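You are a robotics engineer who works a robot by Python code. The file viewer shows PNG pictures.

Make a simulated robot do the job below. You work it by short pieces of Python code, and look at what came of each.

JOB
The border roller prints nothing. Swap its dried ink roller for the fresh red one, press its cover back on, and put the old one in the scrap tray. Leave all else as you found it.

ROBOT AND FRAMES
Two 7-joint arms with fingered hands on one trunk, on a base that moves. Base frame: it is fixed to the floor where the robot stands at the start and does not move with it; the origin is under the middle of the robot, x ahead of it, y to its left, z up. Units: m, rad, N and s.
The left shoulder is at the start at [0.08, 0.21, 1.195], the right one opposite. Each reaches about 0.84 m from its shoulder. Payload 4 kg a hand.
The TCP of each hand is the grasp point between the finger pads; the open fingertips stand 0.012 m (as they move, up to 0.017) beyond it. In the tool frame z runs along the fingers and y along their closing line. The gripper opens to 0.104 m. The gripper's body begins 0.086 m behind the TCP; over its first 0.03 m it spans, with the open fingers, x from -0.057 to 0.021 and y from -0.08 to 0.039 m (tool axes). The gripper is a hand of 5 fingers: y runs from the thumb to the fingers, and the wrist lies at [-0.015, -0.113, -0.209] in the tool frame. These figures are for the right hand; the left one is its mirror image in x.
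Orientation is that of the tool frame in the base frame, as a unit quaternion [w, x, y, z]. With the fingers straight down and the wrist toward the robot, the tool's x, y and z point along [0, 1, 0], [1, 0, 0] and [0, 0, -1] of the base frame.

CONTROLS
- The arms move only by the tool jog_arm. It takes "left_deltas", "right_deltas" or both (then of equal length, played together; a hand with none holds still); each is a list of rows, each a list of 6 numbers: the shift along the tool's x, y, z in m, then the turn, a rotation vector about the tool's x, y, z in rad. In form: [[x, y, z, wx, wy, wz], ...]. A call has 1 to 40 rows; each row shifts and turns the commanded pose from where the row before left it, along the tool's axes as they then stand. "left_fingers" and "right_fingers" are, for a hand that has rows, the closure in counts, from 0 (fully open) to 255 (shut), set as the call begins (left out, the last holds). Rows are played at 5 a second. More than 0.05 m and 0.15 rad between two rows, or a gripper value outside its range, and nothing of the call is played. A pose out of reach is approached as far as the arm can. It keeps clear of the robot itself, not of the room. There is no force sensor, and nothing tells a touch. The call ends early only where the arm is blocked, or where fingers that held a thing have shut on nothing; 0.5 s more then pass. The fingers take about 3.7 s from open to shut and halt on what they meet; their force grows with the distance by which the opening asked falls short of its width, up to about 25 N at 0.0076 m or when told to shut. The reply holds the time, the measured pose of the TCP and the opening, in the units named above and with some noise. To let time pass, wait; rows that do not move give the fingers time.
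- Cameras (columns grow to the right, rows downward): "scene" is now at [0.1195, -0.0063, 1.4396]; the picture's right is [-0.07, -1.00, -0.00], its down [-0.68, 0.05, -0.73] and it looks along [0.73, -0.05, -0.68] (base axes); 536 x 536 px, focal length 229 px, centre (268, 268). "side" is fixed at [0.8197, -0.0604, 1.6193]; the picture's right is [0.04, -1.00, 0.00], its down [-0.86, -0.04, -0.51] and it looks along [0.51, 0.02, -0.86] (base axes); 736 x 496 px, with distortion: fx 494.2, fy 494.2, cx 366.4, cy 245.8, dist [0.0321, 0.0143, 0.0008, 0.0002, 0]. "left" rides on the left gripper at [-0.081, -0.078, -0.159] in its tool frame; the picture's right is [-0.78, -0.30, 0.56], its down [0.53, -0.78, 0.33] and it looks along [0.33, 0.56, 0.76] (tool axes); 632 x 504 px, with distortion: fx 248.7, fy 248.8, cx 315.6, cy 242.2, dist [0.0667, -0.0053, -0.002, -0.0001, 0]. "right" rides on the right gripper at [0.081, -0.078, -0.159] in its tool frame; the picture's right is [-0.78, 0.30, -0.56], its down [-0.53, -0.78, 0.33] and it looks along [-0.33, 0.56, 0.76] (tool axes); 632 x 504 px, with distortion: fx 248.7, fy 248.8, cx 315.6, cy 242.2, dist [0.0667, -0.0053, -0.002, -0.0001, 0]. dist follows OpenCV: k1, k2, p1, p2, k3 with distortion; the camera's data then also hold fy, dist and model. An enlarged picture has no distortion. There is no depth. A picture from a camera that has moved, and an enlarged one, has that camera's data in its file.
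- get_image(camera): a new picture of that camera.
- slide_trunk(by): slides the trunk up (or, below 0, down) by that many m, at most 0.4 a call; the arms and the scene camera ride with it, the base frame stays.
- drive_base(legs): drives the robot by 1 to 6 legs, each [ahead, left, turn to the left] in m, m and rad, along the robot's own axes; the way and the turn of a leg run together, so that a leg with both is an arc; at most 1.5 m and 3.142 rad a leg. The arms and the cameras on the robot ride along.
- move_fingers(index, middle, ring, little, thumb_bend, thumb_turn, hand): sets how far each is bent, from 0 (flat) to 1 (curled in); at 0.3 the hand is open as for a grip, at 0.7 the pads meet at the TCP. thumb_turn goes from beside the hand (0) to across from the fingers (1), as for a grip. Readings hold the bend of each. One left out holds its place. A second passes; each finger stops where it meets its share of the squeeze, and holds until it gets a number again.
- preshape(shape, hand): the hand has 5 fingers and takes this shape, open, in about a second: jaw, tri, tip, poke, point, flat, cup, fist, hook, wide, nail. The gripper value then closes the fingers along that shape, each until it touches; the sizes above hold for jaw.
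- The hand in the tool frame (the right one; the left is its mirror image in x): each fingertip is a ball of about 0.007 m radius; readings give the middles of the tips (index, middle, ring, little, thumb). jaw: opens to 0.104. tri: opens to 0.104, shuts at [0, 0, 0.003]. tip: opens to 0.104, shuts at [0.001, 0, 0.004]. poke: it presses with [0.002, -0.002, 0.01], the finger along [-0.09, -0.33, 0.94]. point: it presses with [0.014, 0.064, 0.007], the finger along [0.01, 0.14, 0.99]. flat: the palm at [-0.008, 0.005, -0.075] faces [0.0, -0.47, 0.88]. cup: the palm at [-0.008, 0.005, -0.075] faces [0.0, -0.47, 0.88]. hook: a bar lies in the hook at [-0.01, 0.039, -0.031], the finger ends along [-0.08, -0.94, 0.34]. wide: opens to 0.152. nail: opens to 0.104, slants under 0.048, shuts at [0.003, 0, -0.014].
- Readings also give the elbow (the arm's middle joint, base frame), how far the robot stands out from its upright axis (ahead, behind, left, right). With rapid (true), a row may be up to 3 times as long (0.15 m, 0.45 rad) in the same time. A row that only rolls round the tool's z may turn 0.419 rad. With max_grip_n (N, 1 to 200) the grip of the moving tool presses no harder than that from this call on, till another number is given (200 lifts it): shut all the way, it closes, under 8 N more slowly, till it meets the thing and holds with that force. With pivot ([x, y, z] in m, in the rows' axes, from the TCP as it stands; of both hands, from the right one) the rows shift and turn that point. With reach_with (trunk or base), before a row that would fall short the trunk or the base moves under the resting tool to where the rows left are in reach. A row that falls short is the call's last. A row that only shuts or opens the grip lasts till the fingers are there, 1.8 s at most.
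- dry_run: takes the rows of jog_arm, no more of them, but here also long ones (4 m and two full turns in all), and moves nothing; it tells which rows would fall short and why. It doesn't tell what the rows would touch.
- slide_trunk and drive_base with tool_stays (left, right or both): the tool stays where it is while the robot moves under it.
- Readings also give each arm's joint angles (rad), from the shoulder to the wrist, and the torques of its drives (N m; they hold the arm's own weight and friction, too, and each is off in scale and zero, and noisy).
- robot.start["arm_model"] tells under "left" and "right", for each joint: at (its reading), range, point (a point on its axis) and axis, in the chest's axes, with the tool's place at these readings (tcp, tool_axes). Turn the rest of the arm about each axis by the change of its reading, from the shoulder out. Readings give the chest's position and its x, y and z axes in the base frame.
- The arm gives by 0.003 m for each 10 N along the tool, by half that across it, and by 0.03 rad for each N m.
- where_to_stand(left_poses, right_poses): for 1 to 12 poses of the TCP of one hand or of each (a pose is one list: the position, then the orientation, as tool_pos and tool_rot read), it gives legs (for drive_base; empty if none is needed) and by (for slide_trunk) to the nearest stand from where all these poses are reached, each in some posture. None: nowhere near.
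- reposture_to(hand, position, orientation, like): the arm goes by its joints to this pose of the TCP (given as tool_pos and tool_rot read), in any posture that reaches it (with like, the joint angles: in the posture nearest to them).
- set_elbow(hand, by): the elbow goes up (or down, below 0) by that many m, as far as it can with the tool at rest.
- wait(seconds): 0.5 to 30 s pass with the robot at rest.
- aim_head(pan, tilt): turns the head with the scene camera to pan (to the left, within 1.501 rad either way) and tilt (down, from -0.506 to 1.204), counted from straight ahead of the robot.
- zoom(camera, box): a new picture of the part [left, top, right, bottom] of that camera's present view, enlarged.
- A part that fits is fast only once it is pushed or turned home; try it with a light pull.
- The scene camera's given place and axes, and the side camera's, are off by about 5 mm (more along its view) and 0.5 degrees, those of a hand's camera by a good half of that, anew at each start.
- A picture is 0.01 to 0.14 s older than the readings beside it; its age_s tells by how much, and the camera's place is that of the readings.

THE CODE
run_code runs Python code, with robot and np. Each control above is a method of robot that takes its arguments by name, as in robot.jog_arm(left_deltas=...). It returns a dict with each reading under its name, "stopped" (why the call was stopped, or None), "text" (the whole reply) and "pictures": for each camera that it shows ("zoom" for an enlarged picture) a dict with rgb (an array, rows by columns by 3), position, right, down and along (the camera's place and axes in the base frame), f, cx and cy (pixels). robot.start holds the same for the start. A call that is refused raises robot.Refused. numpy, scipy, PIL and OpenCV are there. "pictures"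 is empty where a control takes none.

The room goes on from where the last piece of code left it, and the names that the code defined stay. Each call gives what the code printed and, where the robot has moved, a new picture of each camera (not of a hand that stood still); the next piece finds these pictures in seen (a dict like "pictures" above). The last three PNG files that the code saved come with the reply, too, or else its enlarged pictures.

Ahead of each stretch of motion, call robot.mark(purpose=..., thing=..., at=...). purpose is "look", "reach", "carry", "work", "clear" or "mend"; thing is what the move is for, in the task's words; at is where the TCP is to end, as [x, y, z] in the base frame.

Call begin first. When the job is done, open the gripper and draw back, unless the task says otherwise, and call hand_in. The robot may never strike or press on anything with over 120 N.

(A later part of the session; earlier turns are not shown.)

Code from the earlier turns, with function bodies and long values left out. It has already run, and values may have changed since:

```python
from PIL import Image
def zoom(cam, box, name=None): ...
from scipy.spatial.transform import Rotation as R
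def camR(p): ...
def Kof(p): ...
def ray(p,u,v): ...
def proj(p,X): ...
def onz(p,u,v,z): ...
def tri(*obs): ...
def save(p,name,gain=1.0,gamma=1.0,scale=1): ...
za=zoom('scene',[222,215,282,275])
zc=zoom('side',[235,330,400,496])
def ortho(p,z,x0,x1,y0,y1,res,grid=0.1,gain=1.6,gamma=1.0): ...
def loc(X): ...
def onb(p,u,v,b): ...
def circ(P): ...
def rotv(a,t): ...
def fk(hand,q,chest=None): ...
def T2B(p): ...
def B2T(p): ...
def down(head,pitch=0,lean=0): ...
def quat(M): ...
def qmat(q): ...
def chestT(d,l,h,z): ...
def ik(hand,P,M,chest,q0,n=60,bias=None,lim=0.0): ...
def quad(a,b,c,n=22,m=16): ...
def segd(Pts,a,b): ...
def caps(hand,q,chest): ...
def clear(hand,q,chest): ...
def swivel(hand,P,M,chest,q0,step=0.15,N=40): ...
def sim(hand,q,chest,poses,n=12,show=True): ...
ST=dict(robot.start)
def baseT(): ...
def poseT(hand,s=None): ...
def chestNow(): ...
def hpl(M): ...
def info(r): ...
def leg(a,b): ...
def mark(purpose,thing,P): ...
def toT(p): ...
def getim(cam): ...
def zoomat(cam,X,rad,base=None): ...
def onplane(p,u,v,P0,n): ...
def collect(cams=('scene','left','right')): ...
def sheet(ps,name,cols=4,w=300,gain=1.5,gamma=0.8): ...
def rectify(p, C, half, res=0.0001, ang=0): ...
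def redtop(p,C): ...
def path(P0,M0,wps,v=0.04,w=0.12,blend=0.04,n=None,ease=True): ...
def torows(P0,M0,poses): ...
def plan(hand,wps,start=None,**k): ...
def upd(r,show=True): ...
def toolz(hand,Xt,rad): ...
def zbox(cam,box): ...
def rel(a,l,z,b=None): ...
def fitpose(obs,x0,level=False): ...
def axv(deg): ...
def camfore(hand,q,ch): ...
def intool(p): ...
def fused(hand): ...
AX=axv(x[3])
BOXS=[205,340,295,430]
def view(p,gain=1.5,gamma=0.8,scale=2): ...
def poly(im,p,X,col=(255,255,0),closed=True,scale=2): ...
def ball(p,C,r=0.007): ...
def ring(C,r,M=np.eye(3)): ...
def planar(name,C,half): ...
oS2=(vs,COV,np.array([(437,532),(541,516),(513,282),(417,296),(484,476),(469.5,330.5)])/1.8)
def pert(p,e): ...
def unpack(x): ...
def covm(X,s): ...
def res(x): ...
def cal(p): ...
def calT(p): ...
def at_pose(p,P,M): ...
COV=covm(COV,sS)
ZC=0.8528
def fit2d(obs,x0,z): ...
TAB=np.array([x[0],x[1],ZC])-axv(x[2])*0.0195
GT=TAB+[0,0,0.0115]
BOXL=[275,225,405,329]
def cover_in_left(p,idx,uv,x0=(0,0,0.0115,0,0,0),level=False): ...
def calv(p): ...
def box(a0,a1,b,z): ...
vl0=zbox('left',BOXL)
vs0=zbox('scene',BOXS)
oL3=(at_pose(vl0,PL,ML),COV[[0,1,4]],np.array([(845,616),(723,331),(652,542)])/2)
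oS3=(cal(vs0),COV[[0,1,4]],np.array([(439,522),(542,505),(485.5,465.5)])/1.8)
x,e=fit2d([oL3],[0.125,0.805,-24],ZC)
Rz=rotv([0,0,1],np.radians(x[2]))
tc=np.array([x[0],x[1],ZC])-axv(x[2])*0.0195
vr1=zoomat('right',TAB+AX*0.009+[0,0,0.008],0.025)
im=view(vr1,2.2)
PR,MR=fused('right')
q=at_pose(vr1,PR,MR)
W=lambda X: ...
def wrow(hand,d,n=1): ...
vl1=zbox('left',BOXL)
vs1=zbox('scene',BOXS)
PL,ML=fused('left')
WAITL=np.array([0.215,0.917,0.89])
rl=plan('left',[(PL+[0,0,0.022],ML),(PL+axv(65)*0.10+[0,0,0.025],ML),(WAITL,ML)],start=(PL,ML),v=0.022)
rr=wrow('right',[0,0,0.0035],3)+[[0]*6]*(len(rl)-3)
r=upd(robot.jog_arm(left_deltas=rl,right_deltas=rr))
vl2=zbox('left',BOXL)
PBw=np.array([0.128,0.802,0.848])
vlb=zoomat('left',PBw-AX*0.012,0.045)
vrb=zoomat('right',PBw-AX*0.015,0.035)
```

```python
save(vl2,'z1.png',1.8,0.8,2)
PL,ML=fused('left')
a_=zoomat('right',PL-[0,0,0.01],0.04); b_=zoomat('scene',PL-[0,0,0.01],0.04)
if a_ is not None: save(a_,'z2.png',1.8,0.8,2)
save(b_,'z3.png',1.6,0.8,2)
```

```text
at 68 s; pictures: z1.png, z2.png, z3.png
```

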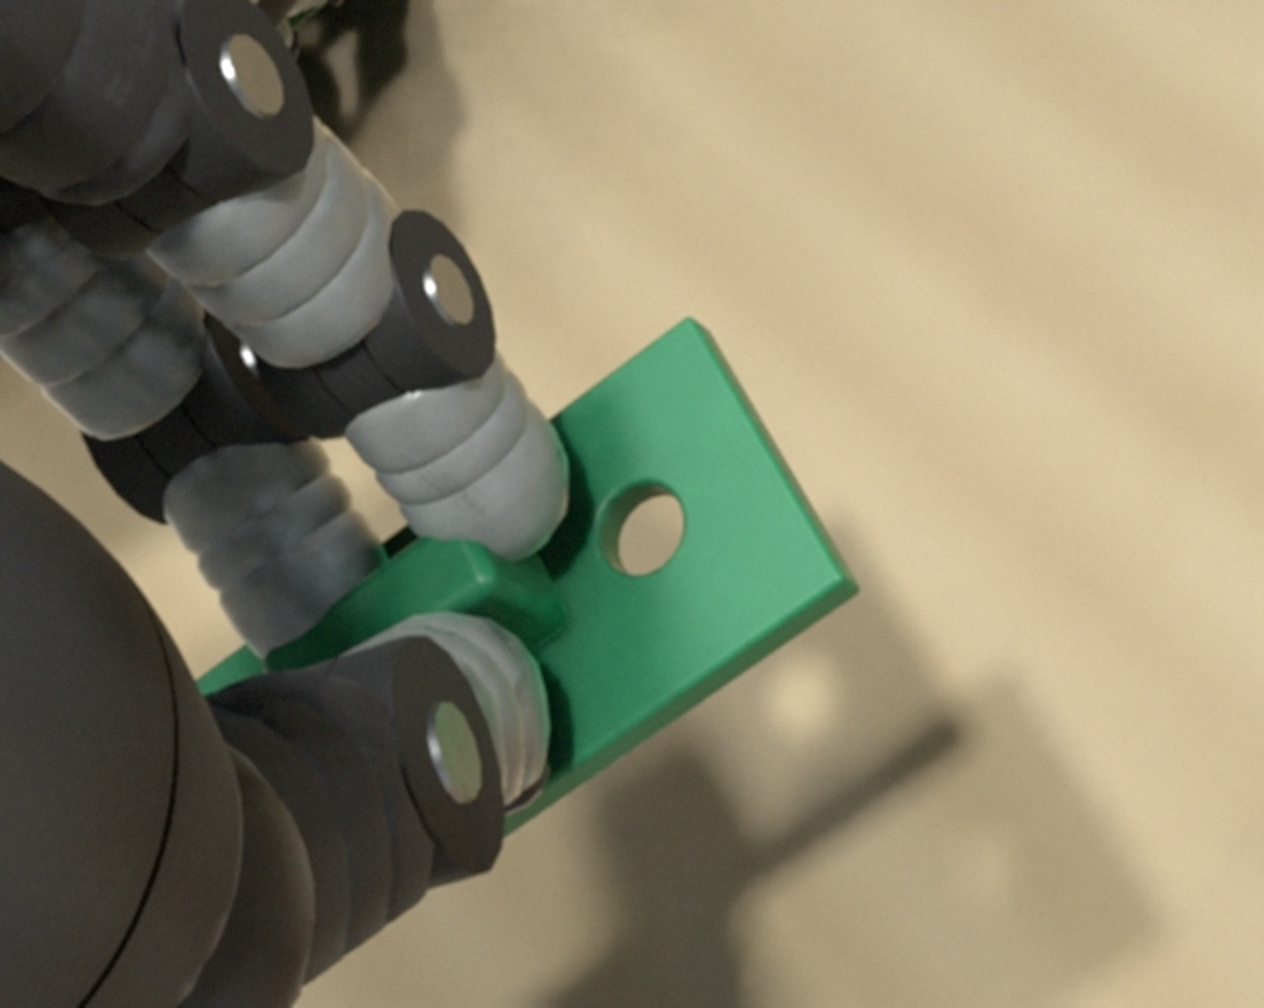

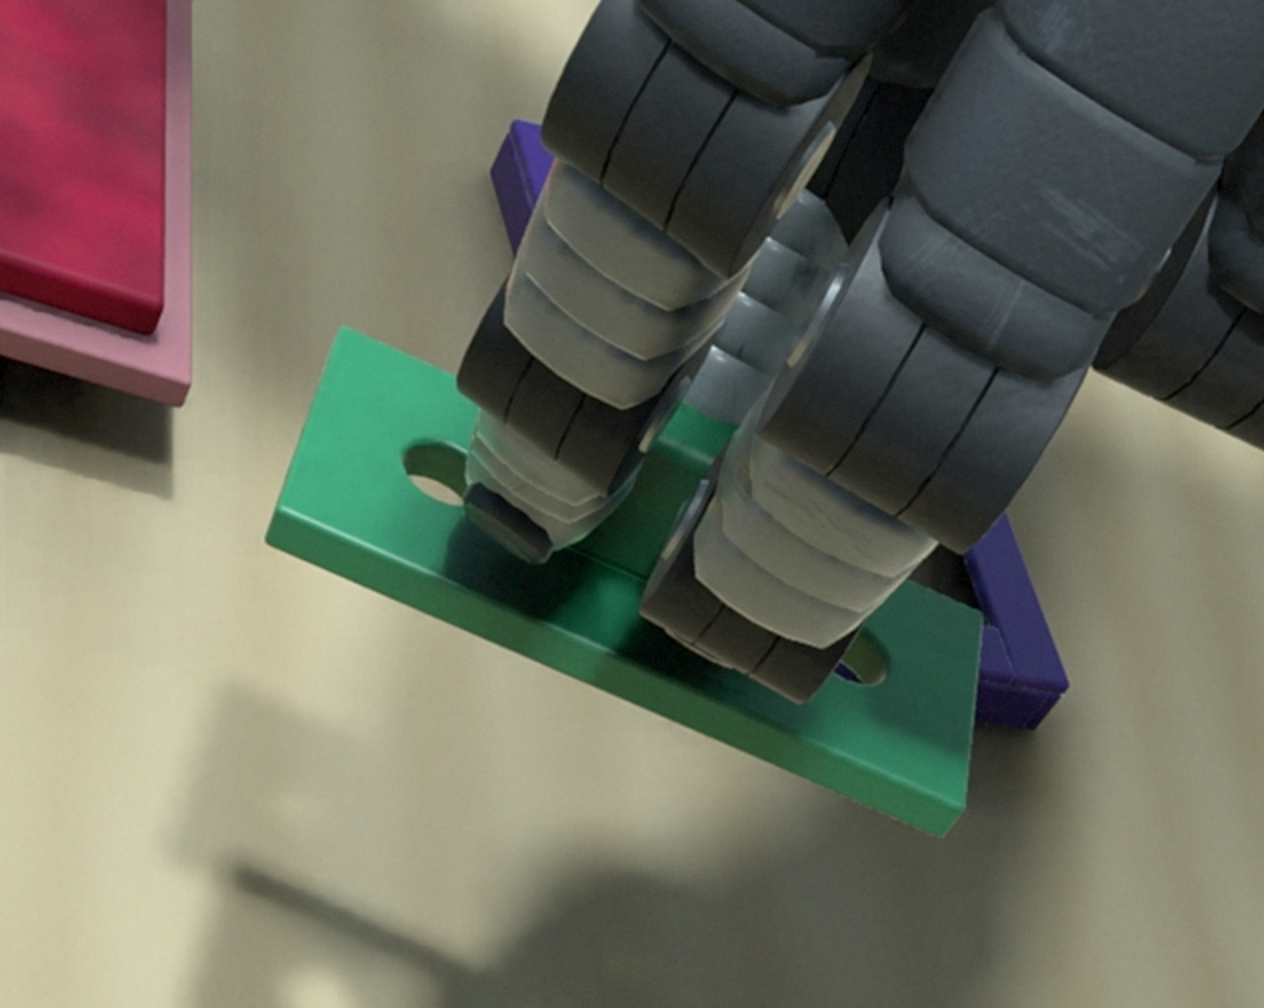

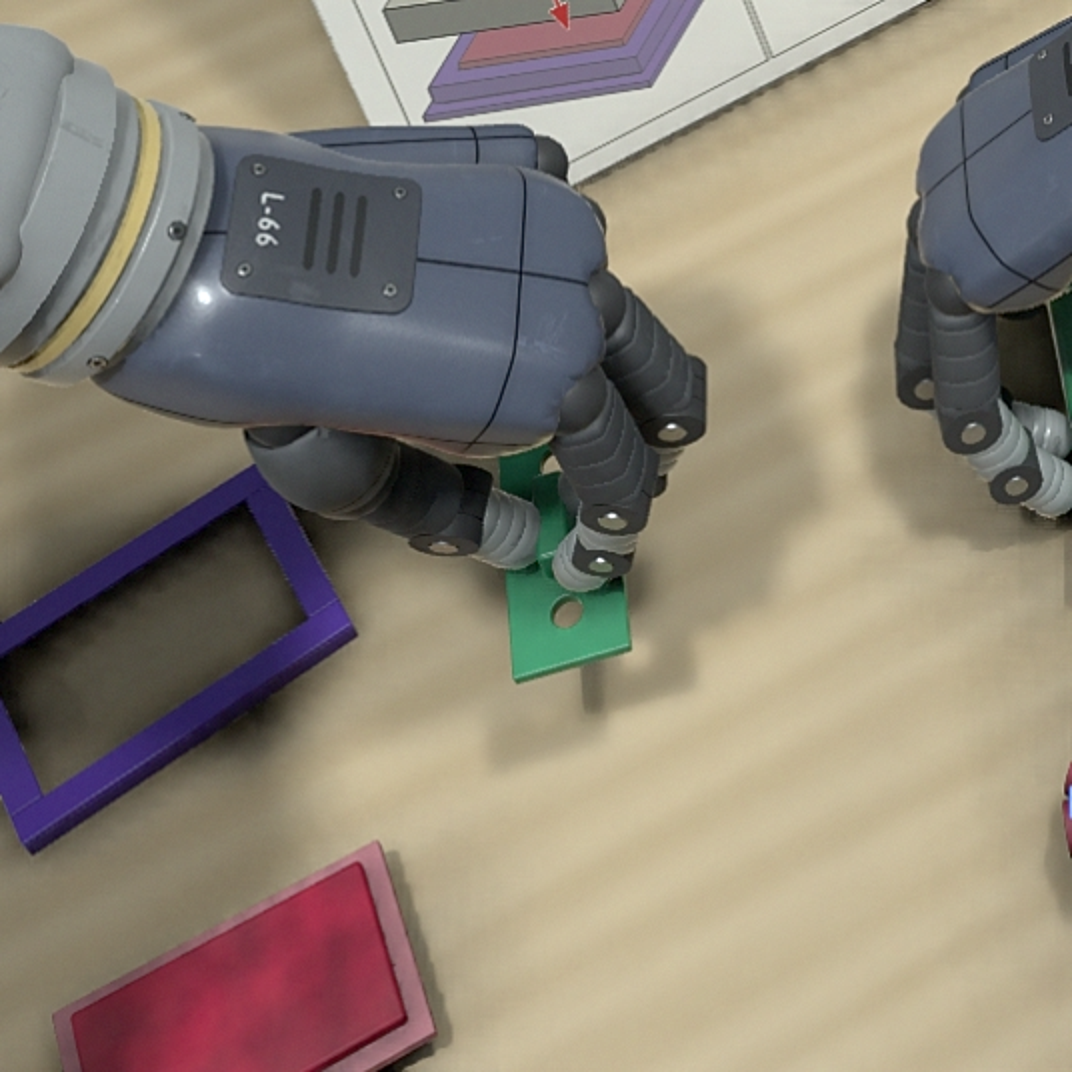

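```python
PR,MR=fused('right')
ob=[(at_pose(a_,PR,MR),np.vstack([COV[:4],COV[1:3]-[0,0,0.004]]),np.array([(343,325),(277,506),(966,808),(984,613),(265,541),(944,836)])/2),
    (at_pose(vl2,PL,ML),np.vstack([COV[[0,1,4]],COV[0]-[0,0,0.004]]),np.array([(843,575),(690,316),(641,528),(859,589)])/2)]
x,e=fitpose(ob,[0.235,0.91,0.875,-25,0,0]); print(x,e, fitpose(ob[:1],x), hpl(ML))
Rm=R.from_euler('ZYX',x[3:],degrees=True).as_matrix(); tc=x[:3]-Rm[:,0]*0.0195
for i in (0,1,4): print(Rm.T@(PL+ML@np.array(ST['left_fingertips'][i])-tc)*1000)
qr=at_pose(vrb,PR,MR); ql=at_pose(vlb,PL,ML)
print('pinB',tri((qr,768.5/2,576.5/2),(ql,885-632,257)),onz(qr,768.5/2,576.5/2,ZC+0.0008))
print('pinA',tri((qr,236.5/2,349/2),(ql,1045-632,123)),onz(qr,236.5/2,349/2,ZC+0.0008))
```

```text
[  0.2359   0.9072   0.8756 -17.7141  -1.8674  -2.3673] 1.5346506444861732 (array([  0.2363,   0.9076,   0.8753, -18.0302,  -1.9682,  -2.5732]), np.float64(0.9198055905346837)) [-114.2723   -4.8598   -0.1353]
[-13.0648  -6.2173  11.0369]
[ 5.4328 -7.9326  9.9852]
[-1.2098  9.3909 11.2433]
pinB (array([0.1252, 0.8013, 0.8536]), [0.0003, 0.0003]) [0.1254 0.8013 0.8536]
pinA (array([0.0893, 0.8155, 0.8539]), [0.0, 0.0]) [0.0892 0.8156 0.8536]
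at 68 s; pictures: none, as the robot has not moved
```

```python
PINB=np.array([0.1253,0.8013,0.8536]); YB=-21.5
Rlev=rotv([0,0,1],np.radians(-22))@Rm.T
cT=np.array([0.212,0.907,0.8228]); PLd=cT+Rlev@(PL-tc); MLd=Rlev@ML; print(PLd,hpl(MLd))
rl=plan('left',[(PLd+[0,0,0.012],MLd)],start=(PL,ML),v=0.015)+plan('left',[(PLd,MLd)],start=(PLd+[0,0,0.012],MLd),v=0.003,ease=False)
GO=np.array([PINB[0],PINB[1],0.844]); MO=down(YB+80,0)
rr=[[0]*6]*4+plan('right',[(GO+axv(YB)*0.02+[0,0,0.003],down(YB+86,1,5)),(GO,MO)],start=(PR,MR),v=0.014,w=0.08)
n=max(len(rr),len(rl)); rr+=[[0]*6]*(n-len(rr)); rl+=[[0]*6]*(n-len(rl))
mark('reach','dried ink roller',GO)
r=upd(robot.jog_arm(left_deltas=rl,right_deltas=rr,right_fingers=135)); print(r['left_fingertips'],r['right_fingertips'])
vl2=zbox('left',BOXL); vlb=zoomat('left',PBw-AX*0.012,0.045); save(np.hstack([vl2['rgb'],vlb['rgb']]),'z1.png',1.8,0.8)
BOXR=[215,215,365,335]
vrb=zbox('right',BOXR); save(vrb,'z2.png',1.7,0.8,2)
```

```text
[0.2096 0.9105 0.8361] [-118.3791   -2.7176   -2.2614]
t 70.2 stopped None base [ -0.2554   0.9824 -29.8521] chest z 1.3012
  left [0.2079 0.9092 0.8357] [-118.39   -3.19   -2.28] w 0.0058 q [ 0.77  0.46 -0.85  1.23  1.04 -1.56 -1.52] tq [ 0.16 11.4   2.    8.22  0.97  0.02 -0.02]
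  right [0.1244 0.8002 0.8426] [58.21  0.25 -0.06] w 0.0485 q [ 0.01  0.35 -0.49  1.33  0.73 -1.33 -1.12] tq [0.18 8.47 0.68 6.71 0.77 0.23 0.16]
[[-0.0065, 0.0104, 0.0035], [0.0089, 0.009, 0.0025], [0.0249, -0.0036, -0.0648], [0.0374, -0.0054, -0.0697], [0.0016, -0.0074, 0.0016]] [[0.0093, 0.0308, 0.0049], [-0.0084, 0.0307, 0.0039], [-0.0257, -0.0068, -0.0547], [-0.0355, -0.0097, -0.0615], [0.0001, -0.0328, 0.0029]]
at 70 s; pictures: scene, right, left, side, z1.png, z2.png
```

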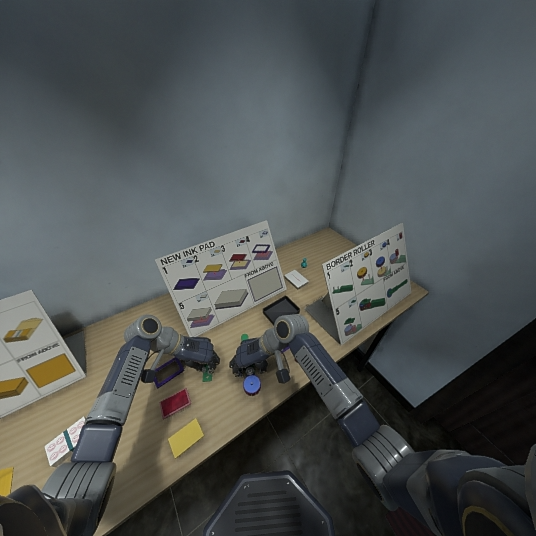

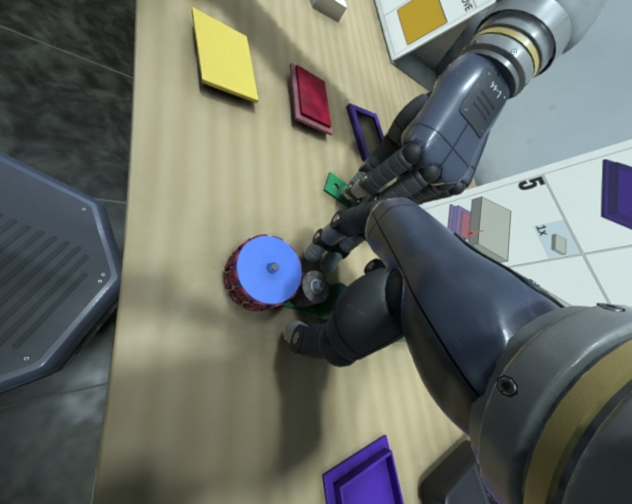

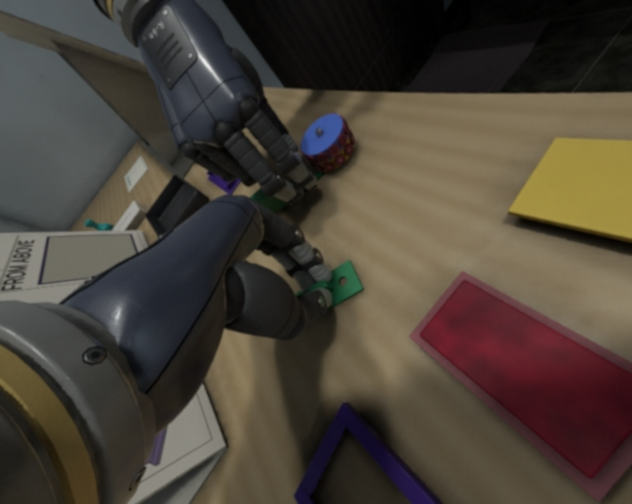

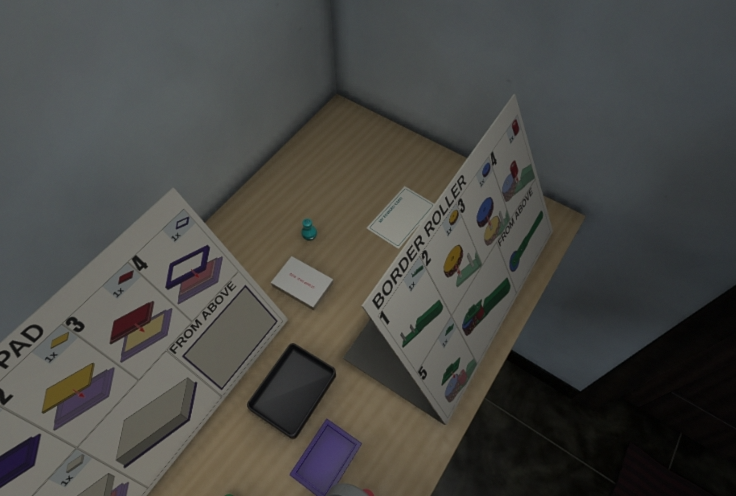

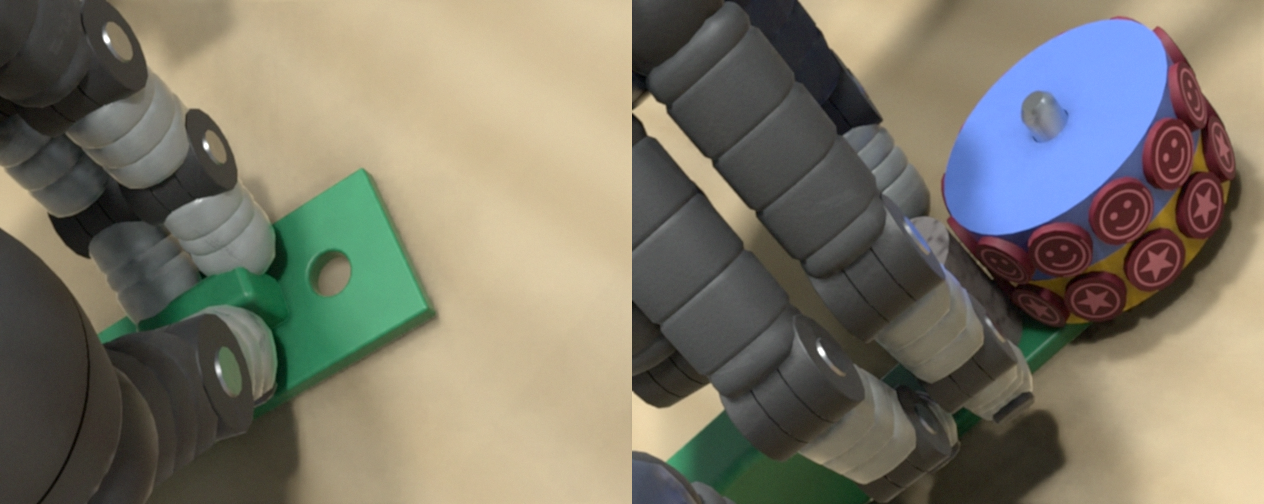

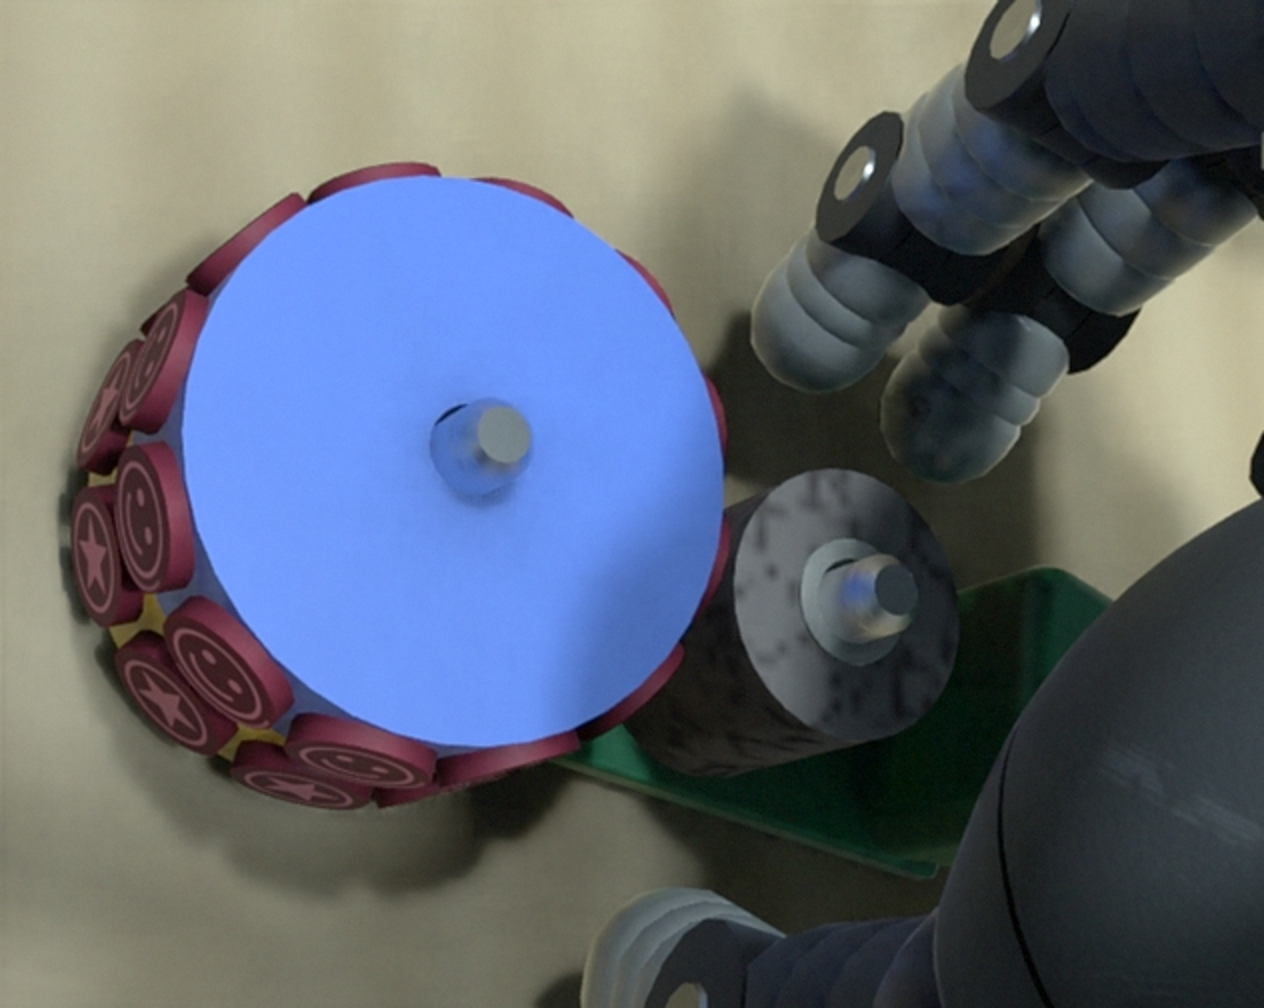

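```python
PR,MR=fused('right'); PL,ML=fused('left'); qr=at_pose(vrb,PR,MR); ql=at_pose(vlb,PL,ML)
pb=onz(qr,896/2,589/2,0.8536); pa=onz(qr,504/2,435/2,0.8536); print(pb,pa,tri((qr,504/2,435/2),(ql,1034-632,103)),MR.T@(pb-PR))
d=MR.T@(pb-PR)
mark('work','dried ink roller',GO+[0,0,0.05])
r=upd(robot.jog_arm(right_deltas=[[float(d[0]),float(d[1])+0.001,0,0,0,0]]+[[0]*6]*6,right_fingers=255,left_deltas=[[0]*6]*7,left_fingers=215,max_grip_n=10)); print(r['right_fingertips'],r['left_fingertips'])
g0=zbox('right',BOXR); OLDGRIP=fused('right')
r=upd(robot.jog_arm(right_deltas=wrow('right',[0,0,0.012],3))); print(r['right_fingertips'])
g1=zbox('right',BOXR); save(np.hstack([g0['rgb'],g1['rgb']]),'z1.png',1.7,0.8)
vl2=zbox('left',BOXL); vlb2=zoomat('left',PBw-AX*0.012,0.045); save(np.hstack([vl2['rgb'],vlb2['rgb']]),'z2.png',1.8,0.8)
```

```text
[0.126  0.8006 0.8536] [0.0898 0.8149 0.8536] (array([0.0896, 0.8149, 0.8537]), [0.0002, 0.0002]) [-0.0008  0.0011 -0.0106]
t 72.1 stopped None base [ -0.2554   0.9824 -29.8521] chest z 1.3012
  left [0.2079 0.9092 0.8356] [-118.39   -3.19   -2.28] w 0.017 q [ 0.77  0.46 -0.85  1.23  1.04 -1.56 -1.52] tq [ 0.   10.86  1.91  8.13  1.15  0.    0.02]
  right [0.1288 0.8023 0.843 ] [58.21  0.25 -0.06] w 0.0166 q [ 0.    0.36 -0.49  1.32  0.74 -1.33 -1.12] tq [0.2  8.13 1.18 6.83 0.72 0.21 0.16]
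[[0.0094, 0.0154, 0.0036], [-0.0092, 0.0137, 0.0037], [-0.0256, -0.0065, -0.0595], [-0.0361, -0.008, -0.0652], [-0.0006, -0.0164, 0.0026]] [[-0.0081, 0.0156, 0.0039], [0.0092, 0.0156, 0.0036], [0.0252, -0.0051, -0.0561], [0.0371, -0.0083, -0.0633], [0.0006, -0.0159, 0.0037]]
t 73.1 stopped None base [ -0.2554   0.9824 -29.8521] chest z 1.3012
  left [0.2081 0.9093 0.8355] [-118.39   -3.19   -2.28] w 0.0168 q [ 0.77  0.46 -0.85  1.23  1.04 -1.56 -1.52] tq [-0.29 10.82  2.26  8.1   1.16  0.01  0.02]
  right [0.1273 0.8028 0.857 ] [58.21  0.25 -0.06] w 0.0177 q [ 0.    0.36 -0.49  1.36  0.73 -1.36 -1.09] tq [0.57 8.39 1.11 6.9  0.8  0.14 0.09]
[[0.0094, 0.0154, 0.0036], [-0.0093, 0.0131, 0.0038], [-0.0251, -0.0045, -0.065], [-0.037, -0.0067, -0.0704], [-0.0006, -0.0164, 0.0026]]
at 73 s; pictures: scene, right, left, side, z1.png, z2.png
```

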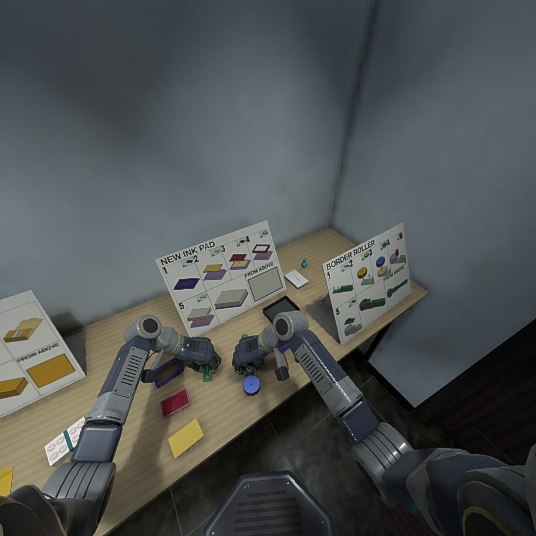

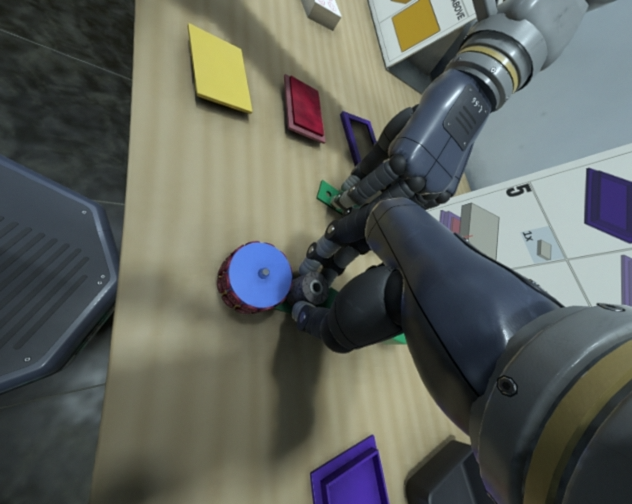

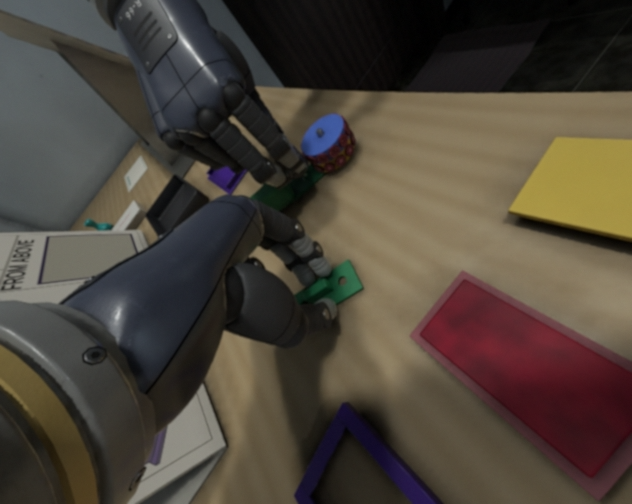

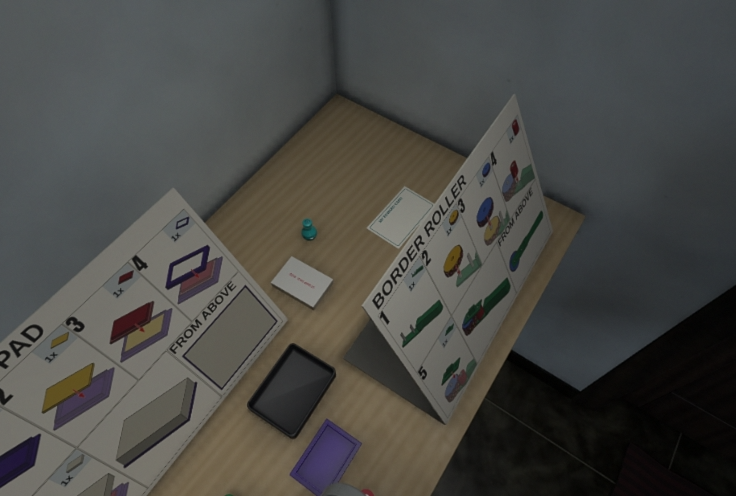

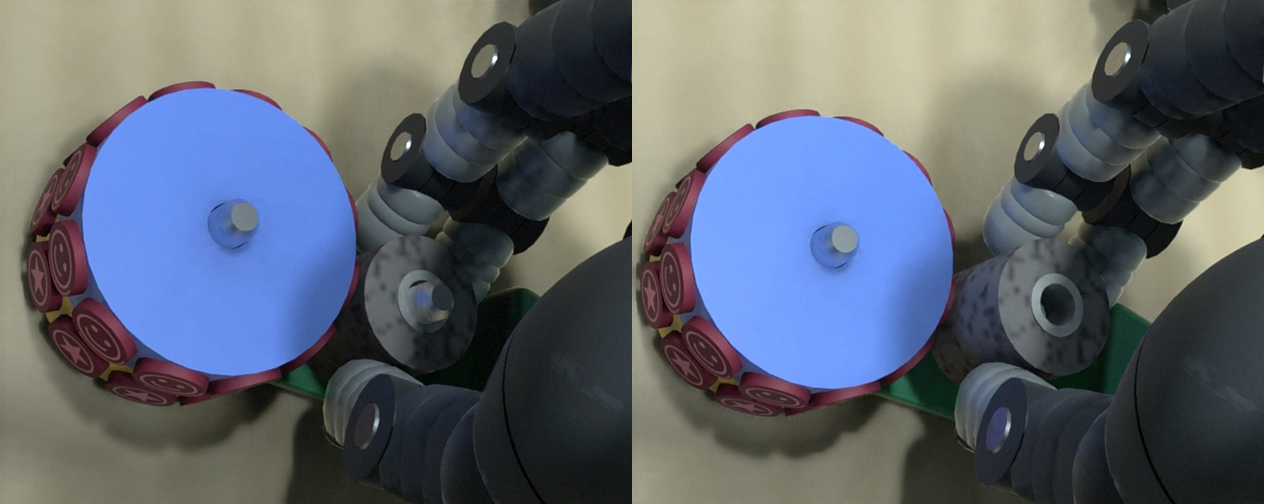

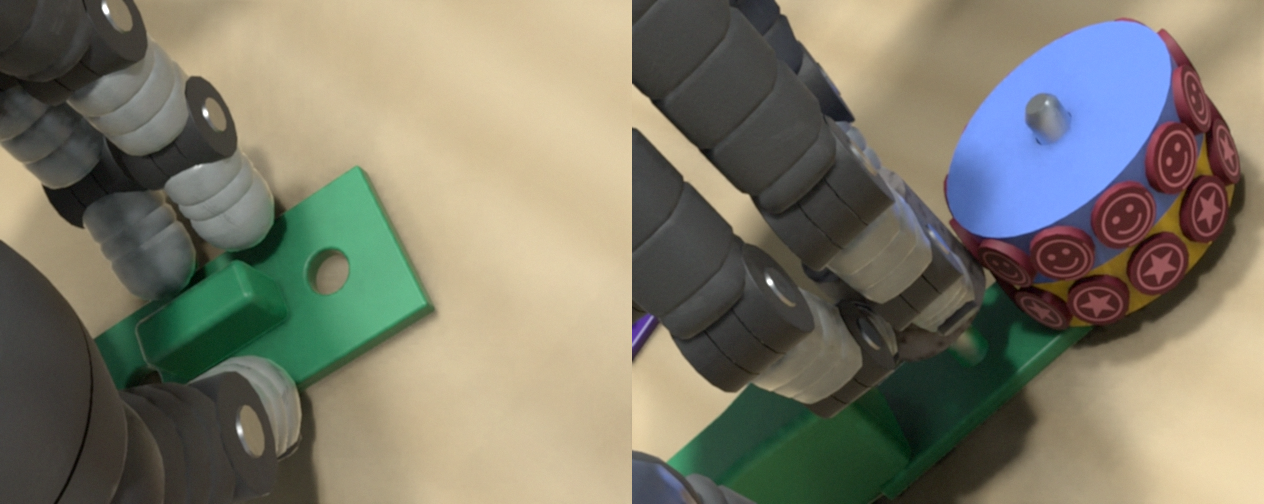

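```python
def mk(p,c,t=0): q=toT(p); q.update(cam=c,t=t); return q
A_,C_=calv(mk(za,'scene')),calv(mk(zc,'side'))
TR=np.array([tri((A_,*a),(C_,*b))[0] for a,b in (((152,86),(291,41)),((288,121),(422,116)),((183,240),(295,323)),((34,195),(156,228)))]); print(TR,TR.mean(0))
PR,MR=fused('right')
TRAY=np.array([TR.mean(0)[0]-0.002,0.586,0.842]); MTR=down(-52)
wp=[(PR+[0,0,0.05],MR),([0.235,0.62,0.91],down(-45)),(TRAY+[0,0,0.022],MTR)]
sim('right',ST['right_joint angles'],chestNow(),wp+[(TRAY,MTR)])
rr=wrow('right',[0,0,0.021],3)+plan('right',wp,start=(PR+[0,0,0.021],MR),v=0.03,w=0.14,blend=0.03)
d=robot.dry_run(right_deltas=rr)['text']; print(len(rr),d[:60])
if d.startswith('every'):
    mark('carry','dried ink roller',TRAY)
    r=upd(robot.jog_arm(right_deltas=rr)); print(r['right_fingertips'],clear('right',ST['right_joint angles'],chestNow()))
    g2=zbox('right',[190,190,420,374]); save(g2,'z1.png',2.2,0.7,2)
    save(zoomat('side',TRAY,0.06),'z2.png',2,0.7,1.5)
```

```text
[[0.3048 0.5264 0.8416]
 [0.223  0.5203 0.8402]
 [0.2145 0.6383 0.8419]
 [0.3006 0.6415 0.8429]] [0.2607 0.5816 0.8417]
  right [0.128 0.803 0.907] err 0.0000 [-0.    0.42 -0.48  1.46  0.74 -1.48 -0.99] elb [-0.2   0.7   1.02] {'card': (0.162, 'wr'), 'card2': (0.191, 'palm'), 'wall': (0.643, 'el'), 'tab': (0.145, 'el')}
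  right [0.235 0.62  0.91 ] err 0.0000 [-0.19  0.61 -0.28  1.17 -0.26 -1.27  0.74] elb [-0.15  0.71  1.04] {'card': (0.073, 'palm'), 'card2': (0.142, 'palm'), 'wall': (0.576, 'palm'), 'tab': (0.146, 'el')}
  right [0.259 0.586 0.864] err 0.0000 [-0.2   0.71 -0.26  0.85 -0.32 -1.11  0.91] elb [-0.12  0.7   1.06] {'card': (0.046, 'palm'), 'card2': (0.1, 'palm'), 'wall': (0.544, 'palm'), 'tab': (0.175, 'el')}
  right [0.259 0.586 0.842] err 0.0000 [-0.2   0.71 -0.27  0.78 -0.34 -1.04  0.94] elb [-0.12  0.7   1.06] {'card': (0.044, 'palm'), 'card2': (0.089, 'palm'), 'wall': (0.544, 'palm'), 'tab': (0.166, 'cam')}
21 every row is in reach
right fingertips at the last pose, as 
t 77.7 stopped None base [ -0.2554   0.9824 -29.8521] chest z 1.3015
  left [0.208  0.9092 0.8355] [-118.39   -3.19   -2.28] w 0.0168 q [ 0.77  0.46 -0.85  1.24  1.04 -1.56 -1.52] tq [ 0.09 11.14  2.07  7.75  1.18  0.   -0.04]
  right [0.2585 0.5829 0.8618] [-51.85   0.32   0.02] w 0.017 q [-0.19  0.7  -0.28  0.86 -0.31 -1.1   0.9 ] tq [ 0.29 12.74  0.5   7.34 -0.56  0.48  0.21]
[[0.0081, 0.0141, 0.0037], [-0.0093, 0.0131, 0.0038], [-0.0251, -0.0045, -0.065], [-0.0374, -0.0047, -0.0714], [-0.0014, -0.0179, 0.003]] {'card': (0.044, 'palm'), 'card2': (0.101, 'palm'), 'wall': (0.542, 'palm'), 'tab': (0.187, 'cam')}
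at 78 s; pictures: scene, right, side, z1.png, z2.png
```

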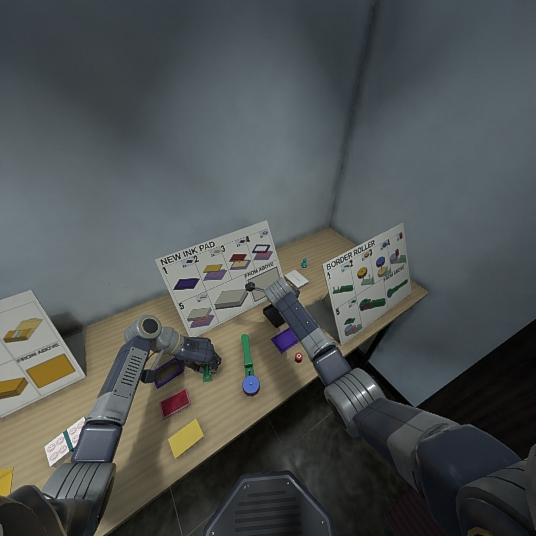

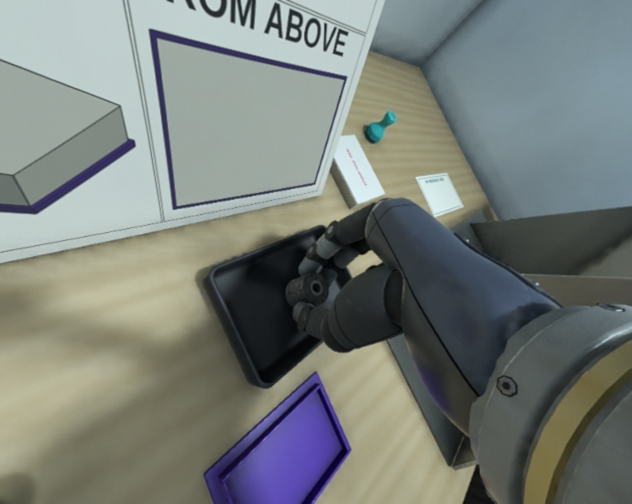

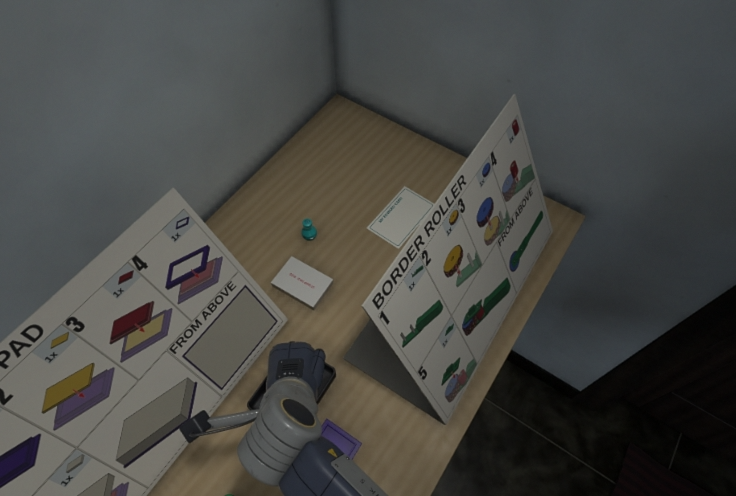

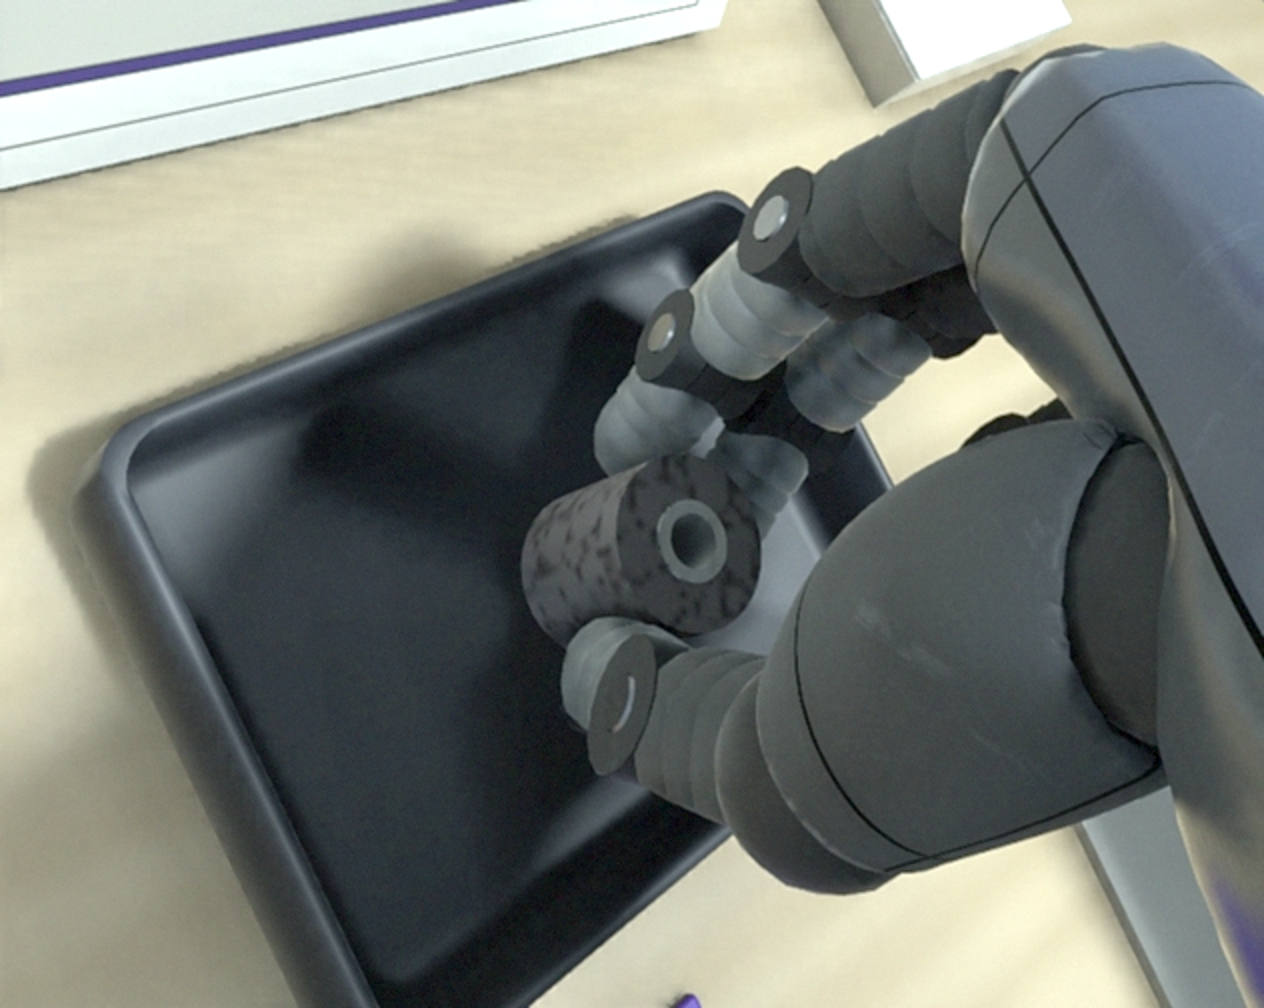

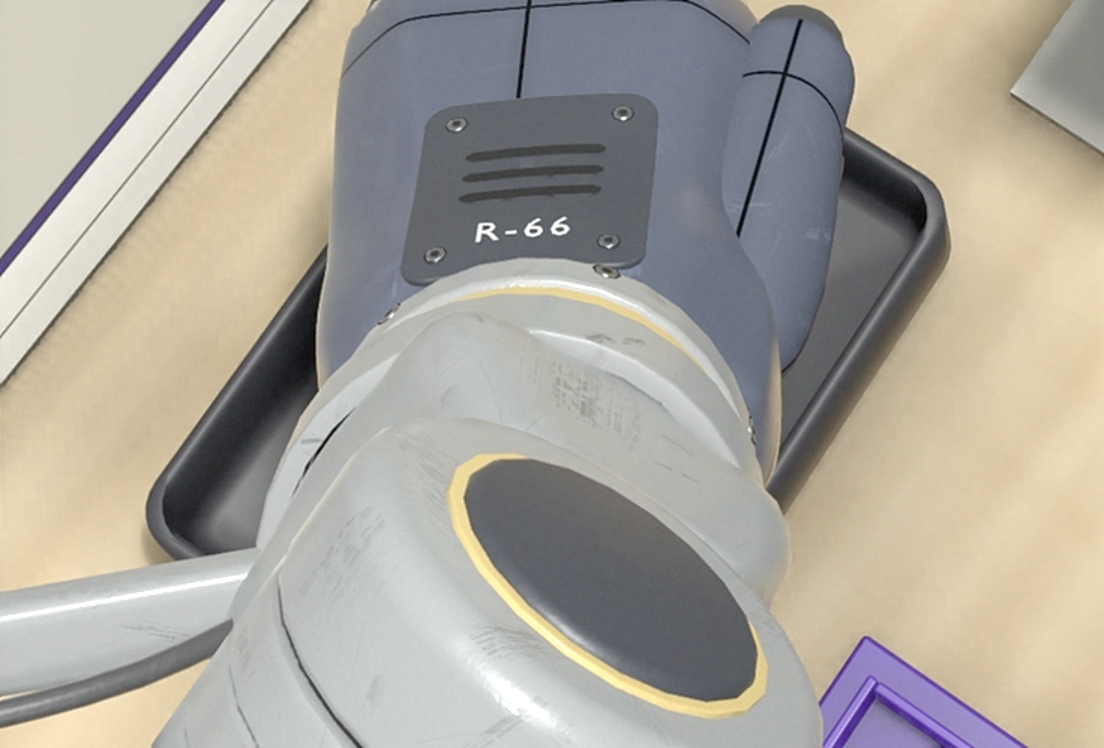

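```python
BOXL2=[255,105,385,209]
bareL=zbox('left',BOXL2); bareS=zbox('scene',BOXS)
PR,MR=fused('right')
rr=plan('right',[(TRAY,MTR)],start=(PR,MR),v=0.007)
r=upd(robot.jog_arm(right_deltas=rr))
mark('clear','dried ink roller',TRAY+[0,0,0.045])
r=upd(robot.jog_arm(right_deltas=[[0]*6],right_fingers=175),False)
g3=zbox('right',[190,190,420,374]); save(g3,'z1.png',2.2,0.7,1)
RED=np.array([0.0807,0.6461,0.839]); MRD=down(48)
PR,MR=fused('right')
wp=[(PR+[0,0,0.045],MR),(RED+[0.01,0,0.05],down(40)),(RED+[0,0,0.032],MRD)]
sim('right',ST['right_joint angles'],chestNow(),wp+[(RED,MRD)])
rr=plan('right',wp,start=(PR,MR),v=0.025,w=0.14,blend=0.02)
print(len(rr),robot.dry_run(right_deltas=rr)['text'][:60])
save(bareL,'z2.png',1.8,0.8,2)
```

```text
t 79.1 stopped None base [ -0.2554   0.9824 -29.8521] chest z 1.3015
  left [0.208  0.9092 0.8356] [-118.39   -3.19   -2.28] w 0.0168 q [ 0.77  0.46 -0.85  1.23  1.04 -1.56 -1.52] tq [-0.02 10.79  2.24  8.03  1.2   0.12 -0.03]
  right [0.2588 0.5891 0.843 ] [-52.34  -0.34   0.31] w 0.0157 q [-0.2   0.7  -0.28  0.81 -0.34 -1.06  0.96] tq [ 0.36 13.2   0.2   6.45 -0.53  0.4   0.19]
  right [0.259 0.588 0.887] err 0.0000 [-0.19  0.71 -0.27  0.93 -0.31 -1.18  0.89] elb [-0.12  0.7   1.06] {'card': (0.048, 'palm'), 'card2': (0.094, 'palm'), 'wall': (0.546, 'palm'), 'tab': (0.173, 'cam')}
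  right [0.091 0.646 0.889] err 0.0000 [ 0.33  0.34 -0.36  1.47  0.71 -1.53 -1.13] elb [-0.24  0.7   1.01] {'card': (0.048, 'palm'), 'card2': (0.123, 'palm'), 'wall': (0.511, 'wr'), 'tab': (0.143, 'el')}
  right [0.081 0.646 0.871] err 0.0000 [ 0.35  0.35 -0.37  1.4   0.75 -1.56 -1.3 ] elb [-0.24  0.69  1.01] {'card': (0.084, 'palm'), 'card2': (0.236, 'palm'), 'wall': (0.502, 'wr'), 'tab': (0.144, 'el')}
  right [0.081 0.646 0.839] err 0.0000 [ 0.35  0.33 -0.37  1.31  0.75 -1.48 -1.36] elb [-0.25  0.7   1.01] {'card': (0.075, 'palm'), 'card2': (0.223, 'palm'), 'wall': (0.502, 'wr'), 'tab': (0.143, 'el')}
17 every row is in reach
right fingertips at the last pose, as
at 81 s; pictures: scene, right, side, z1.png, z2.png
```

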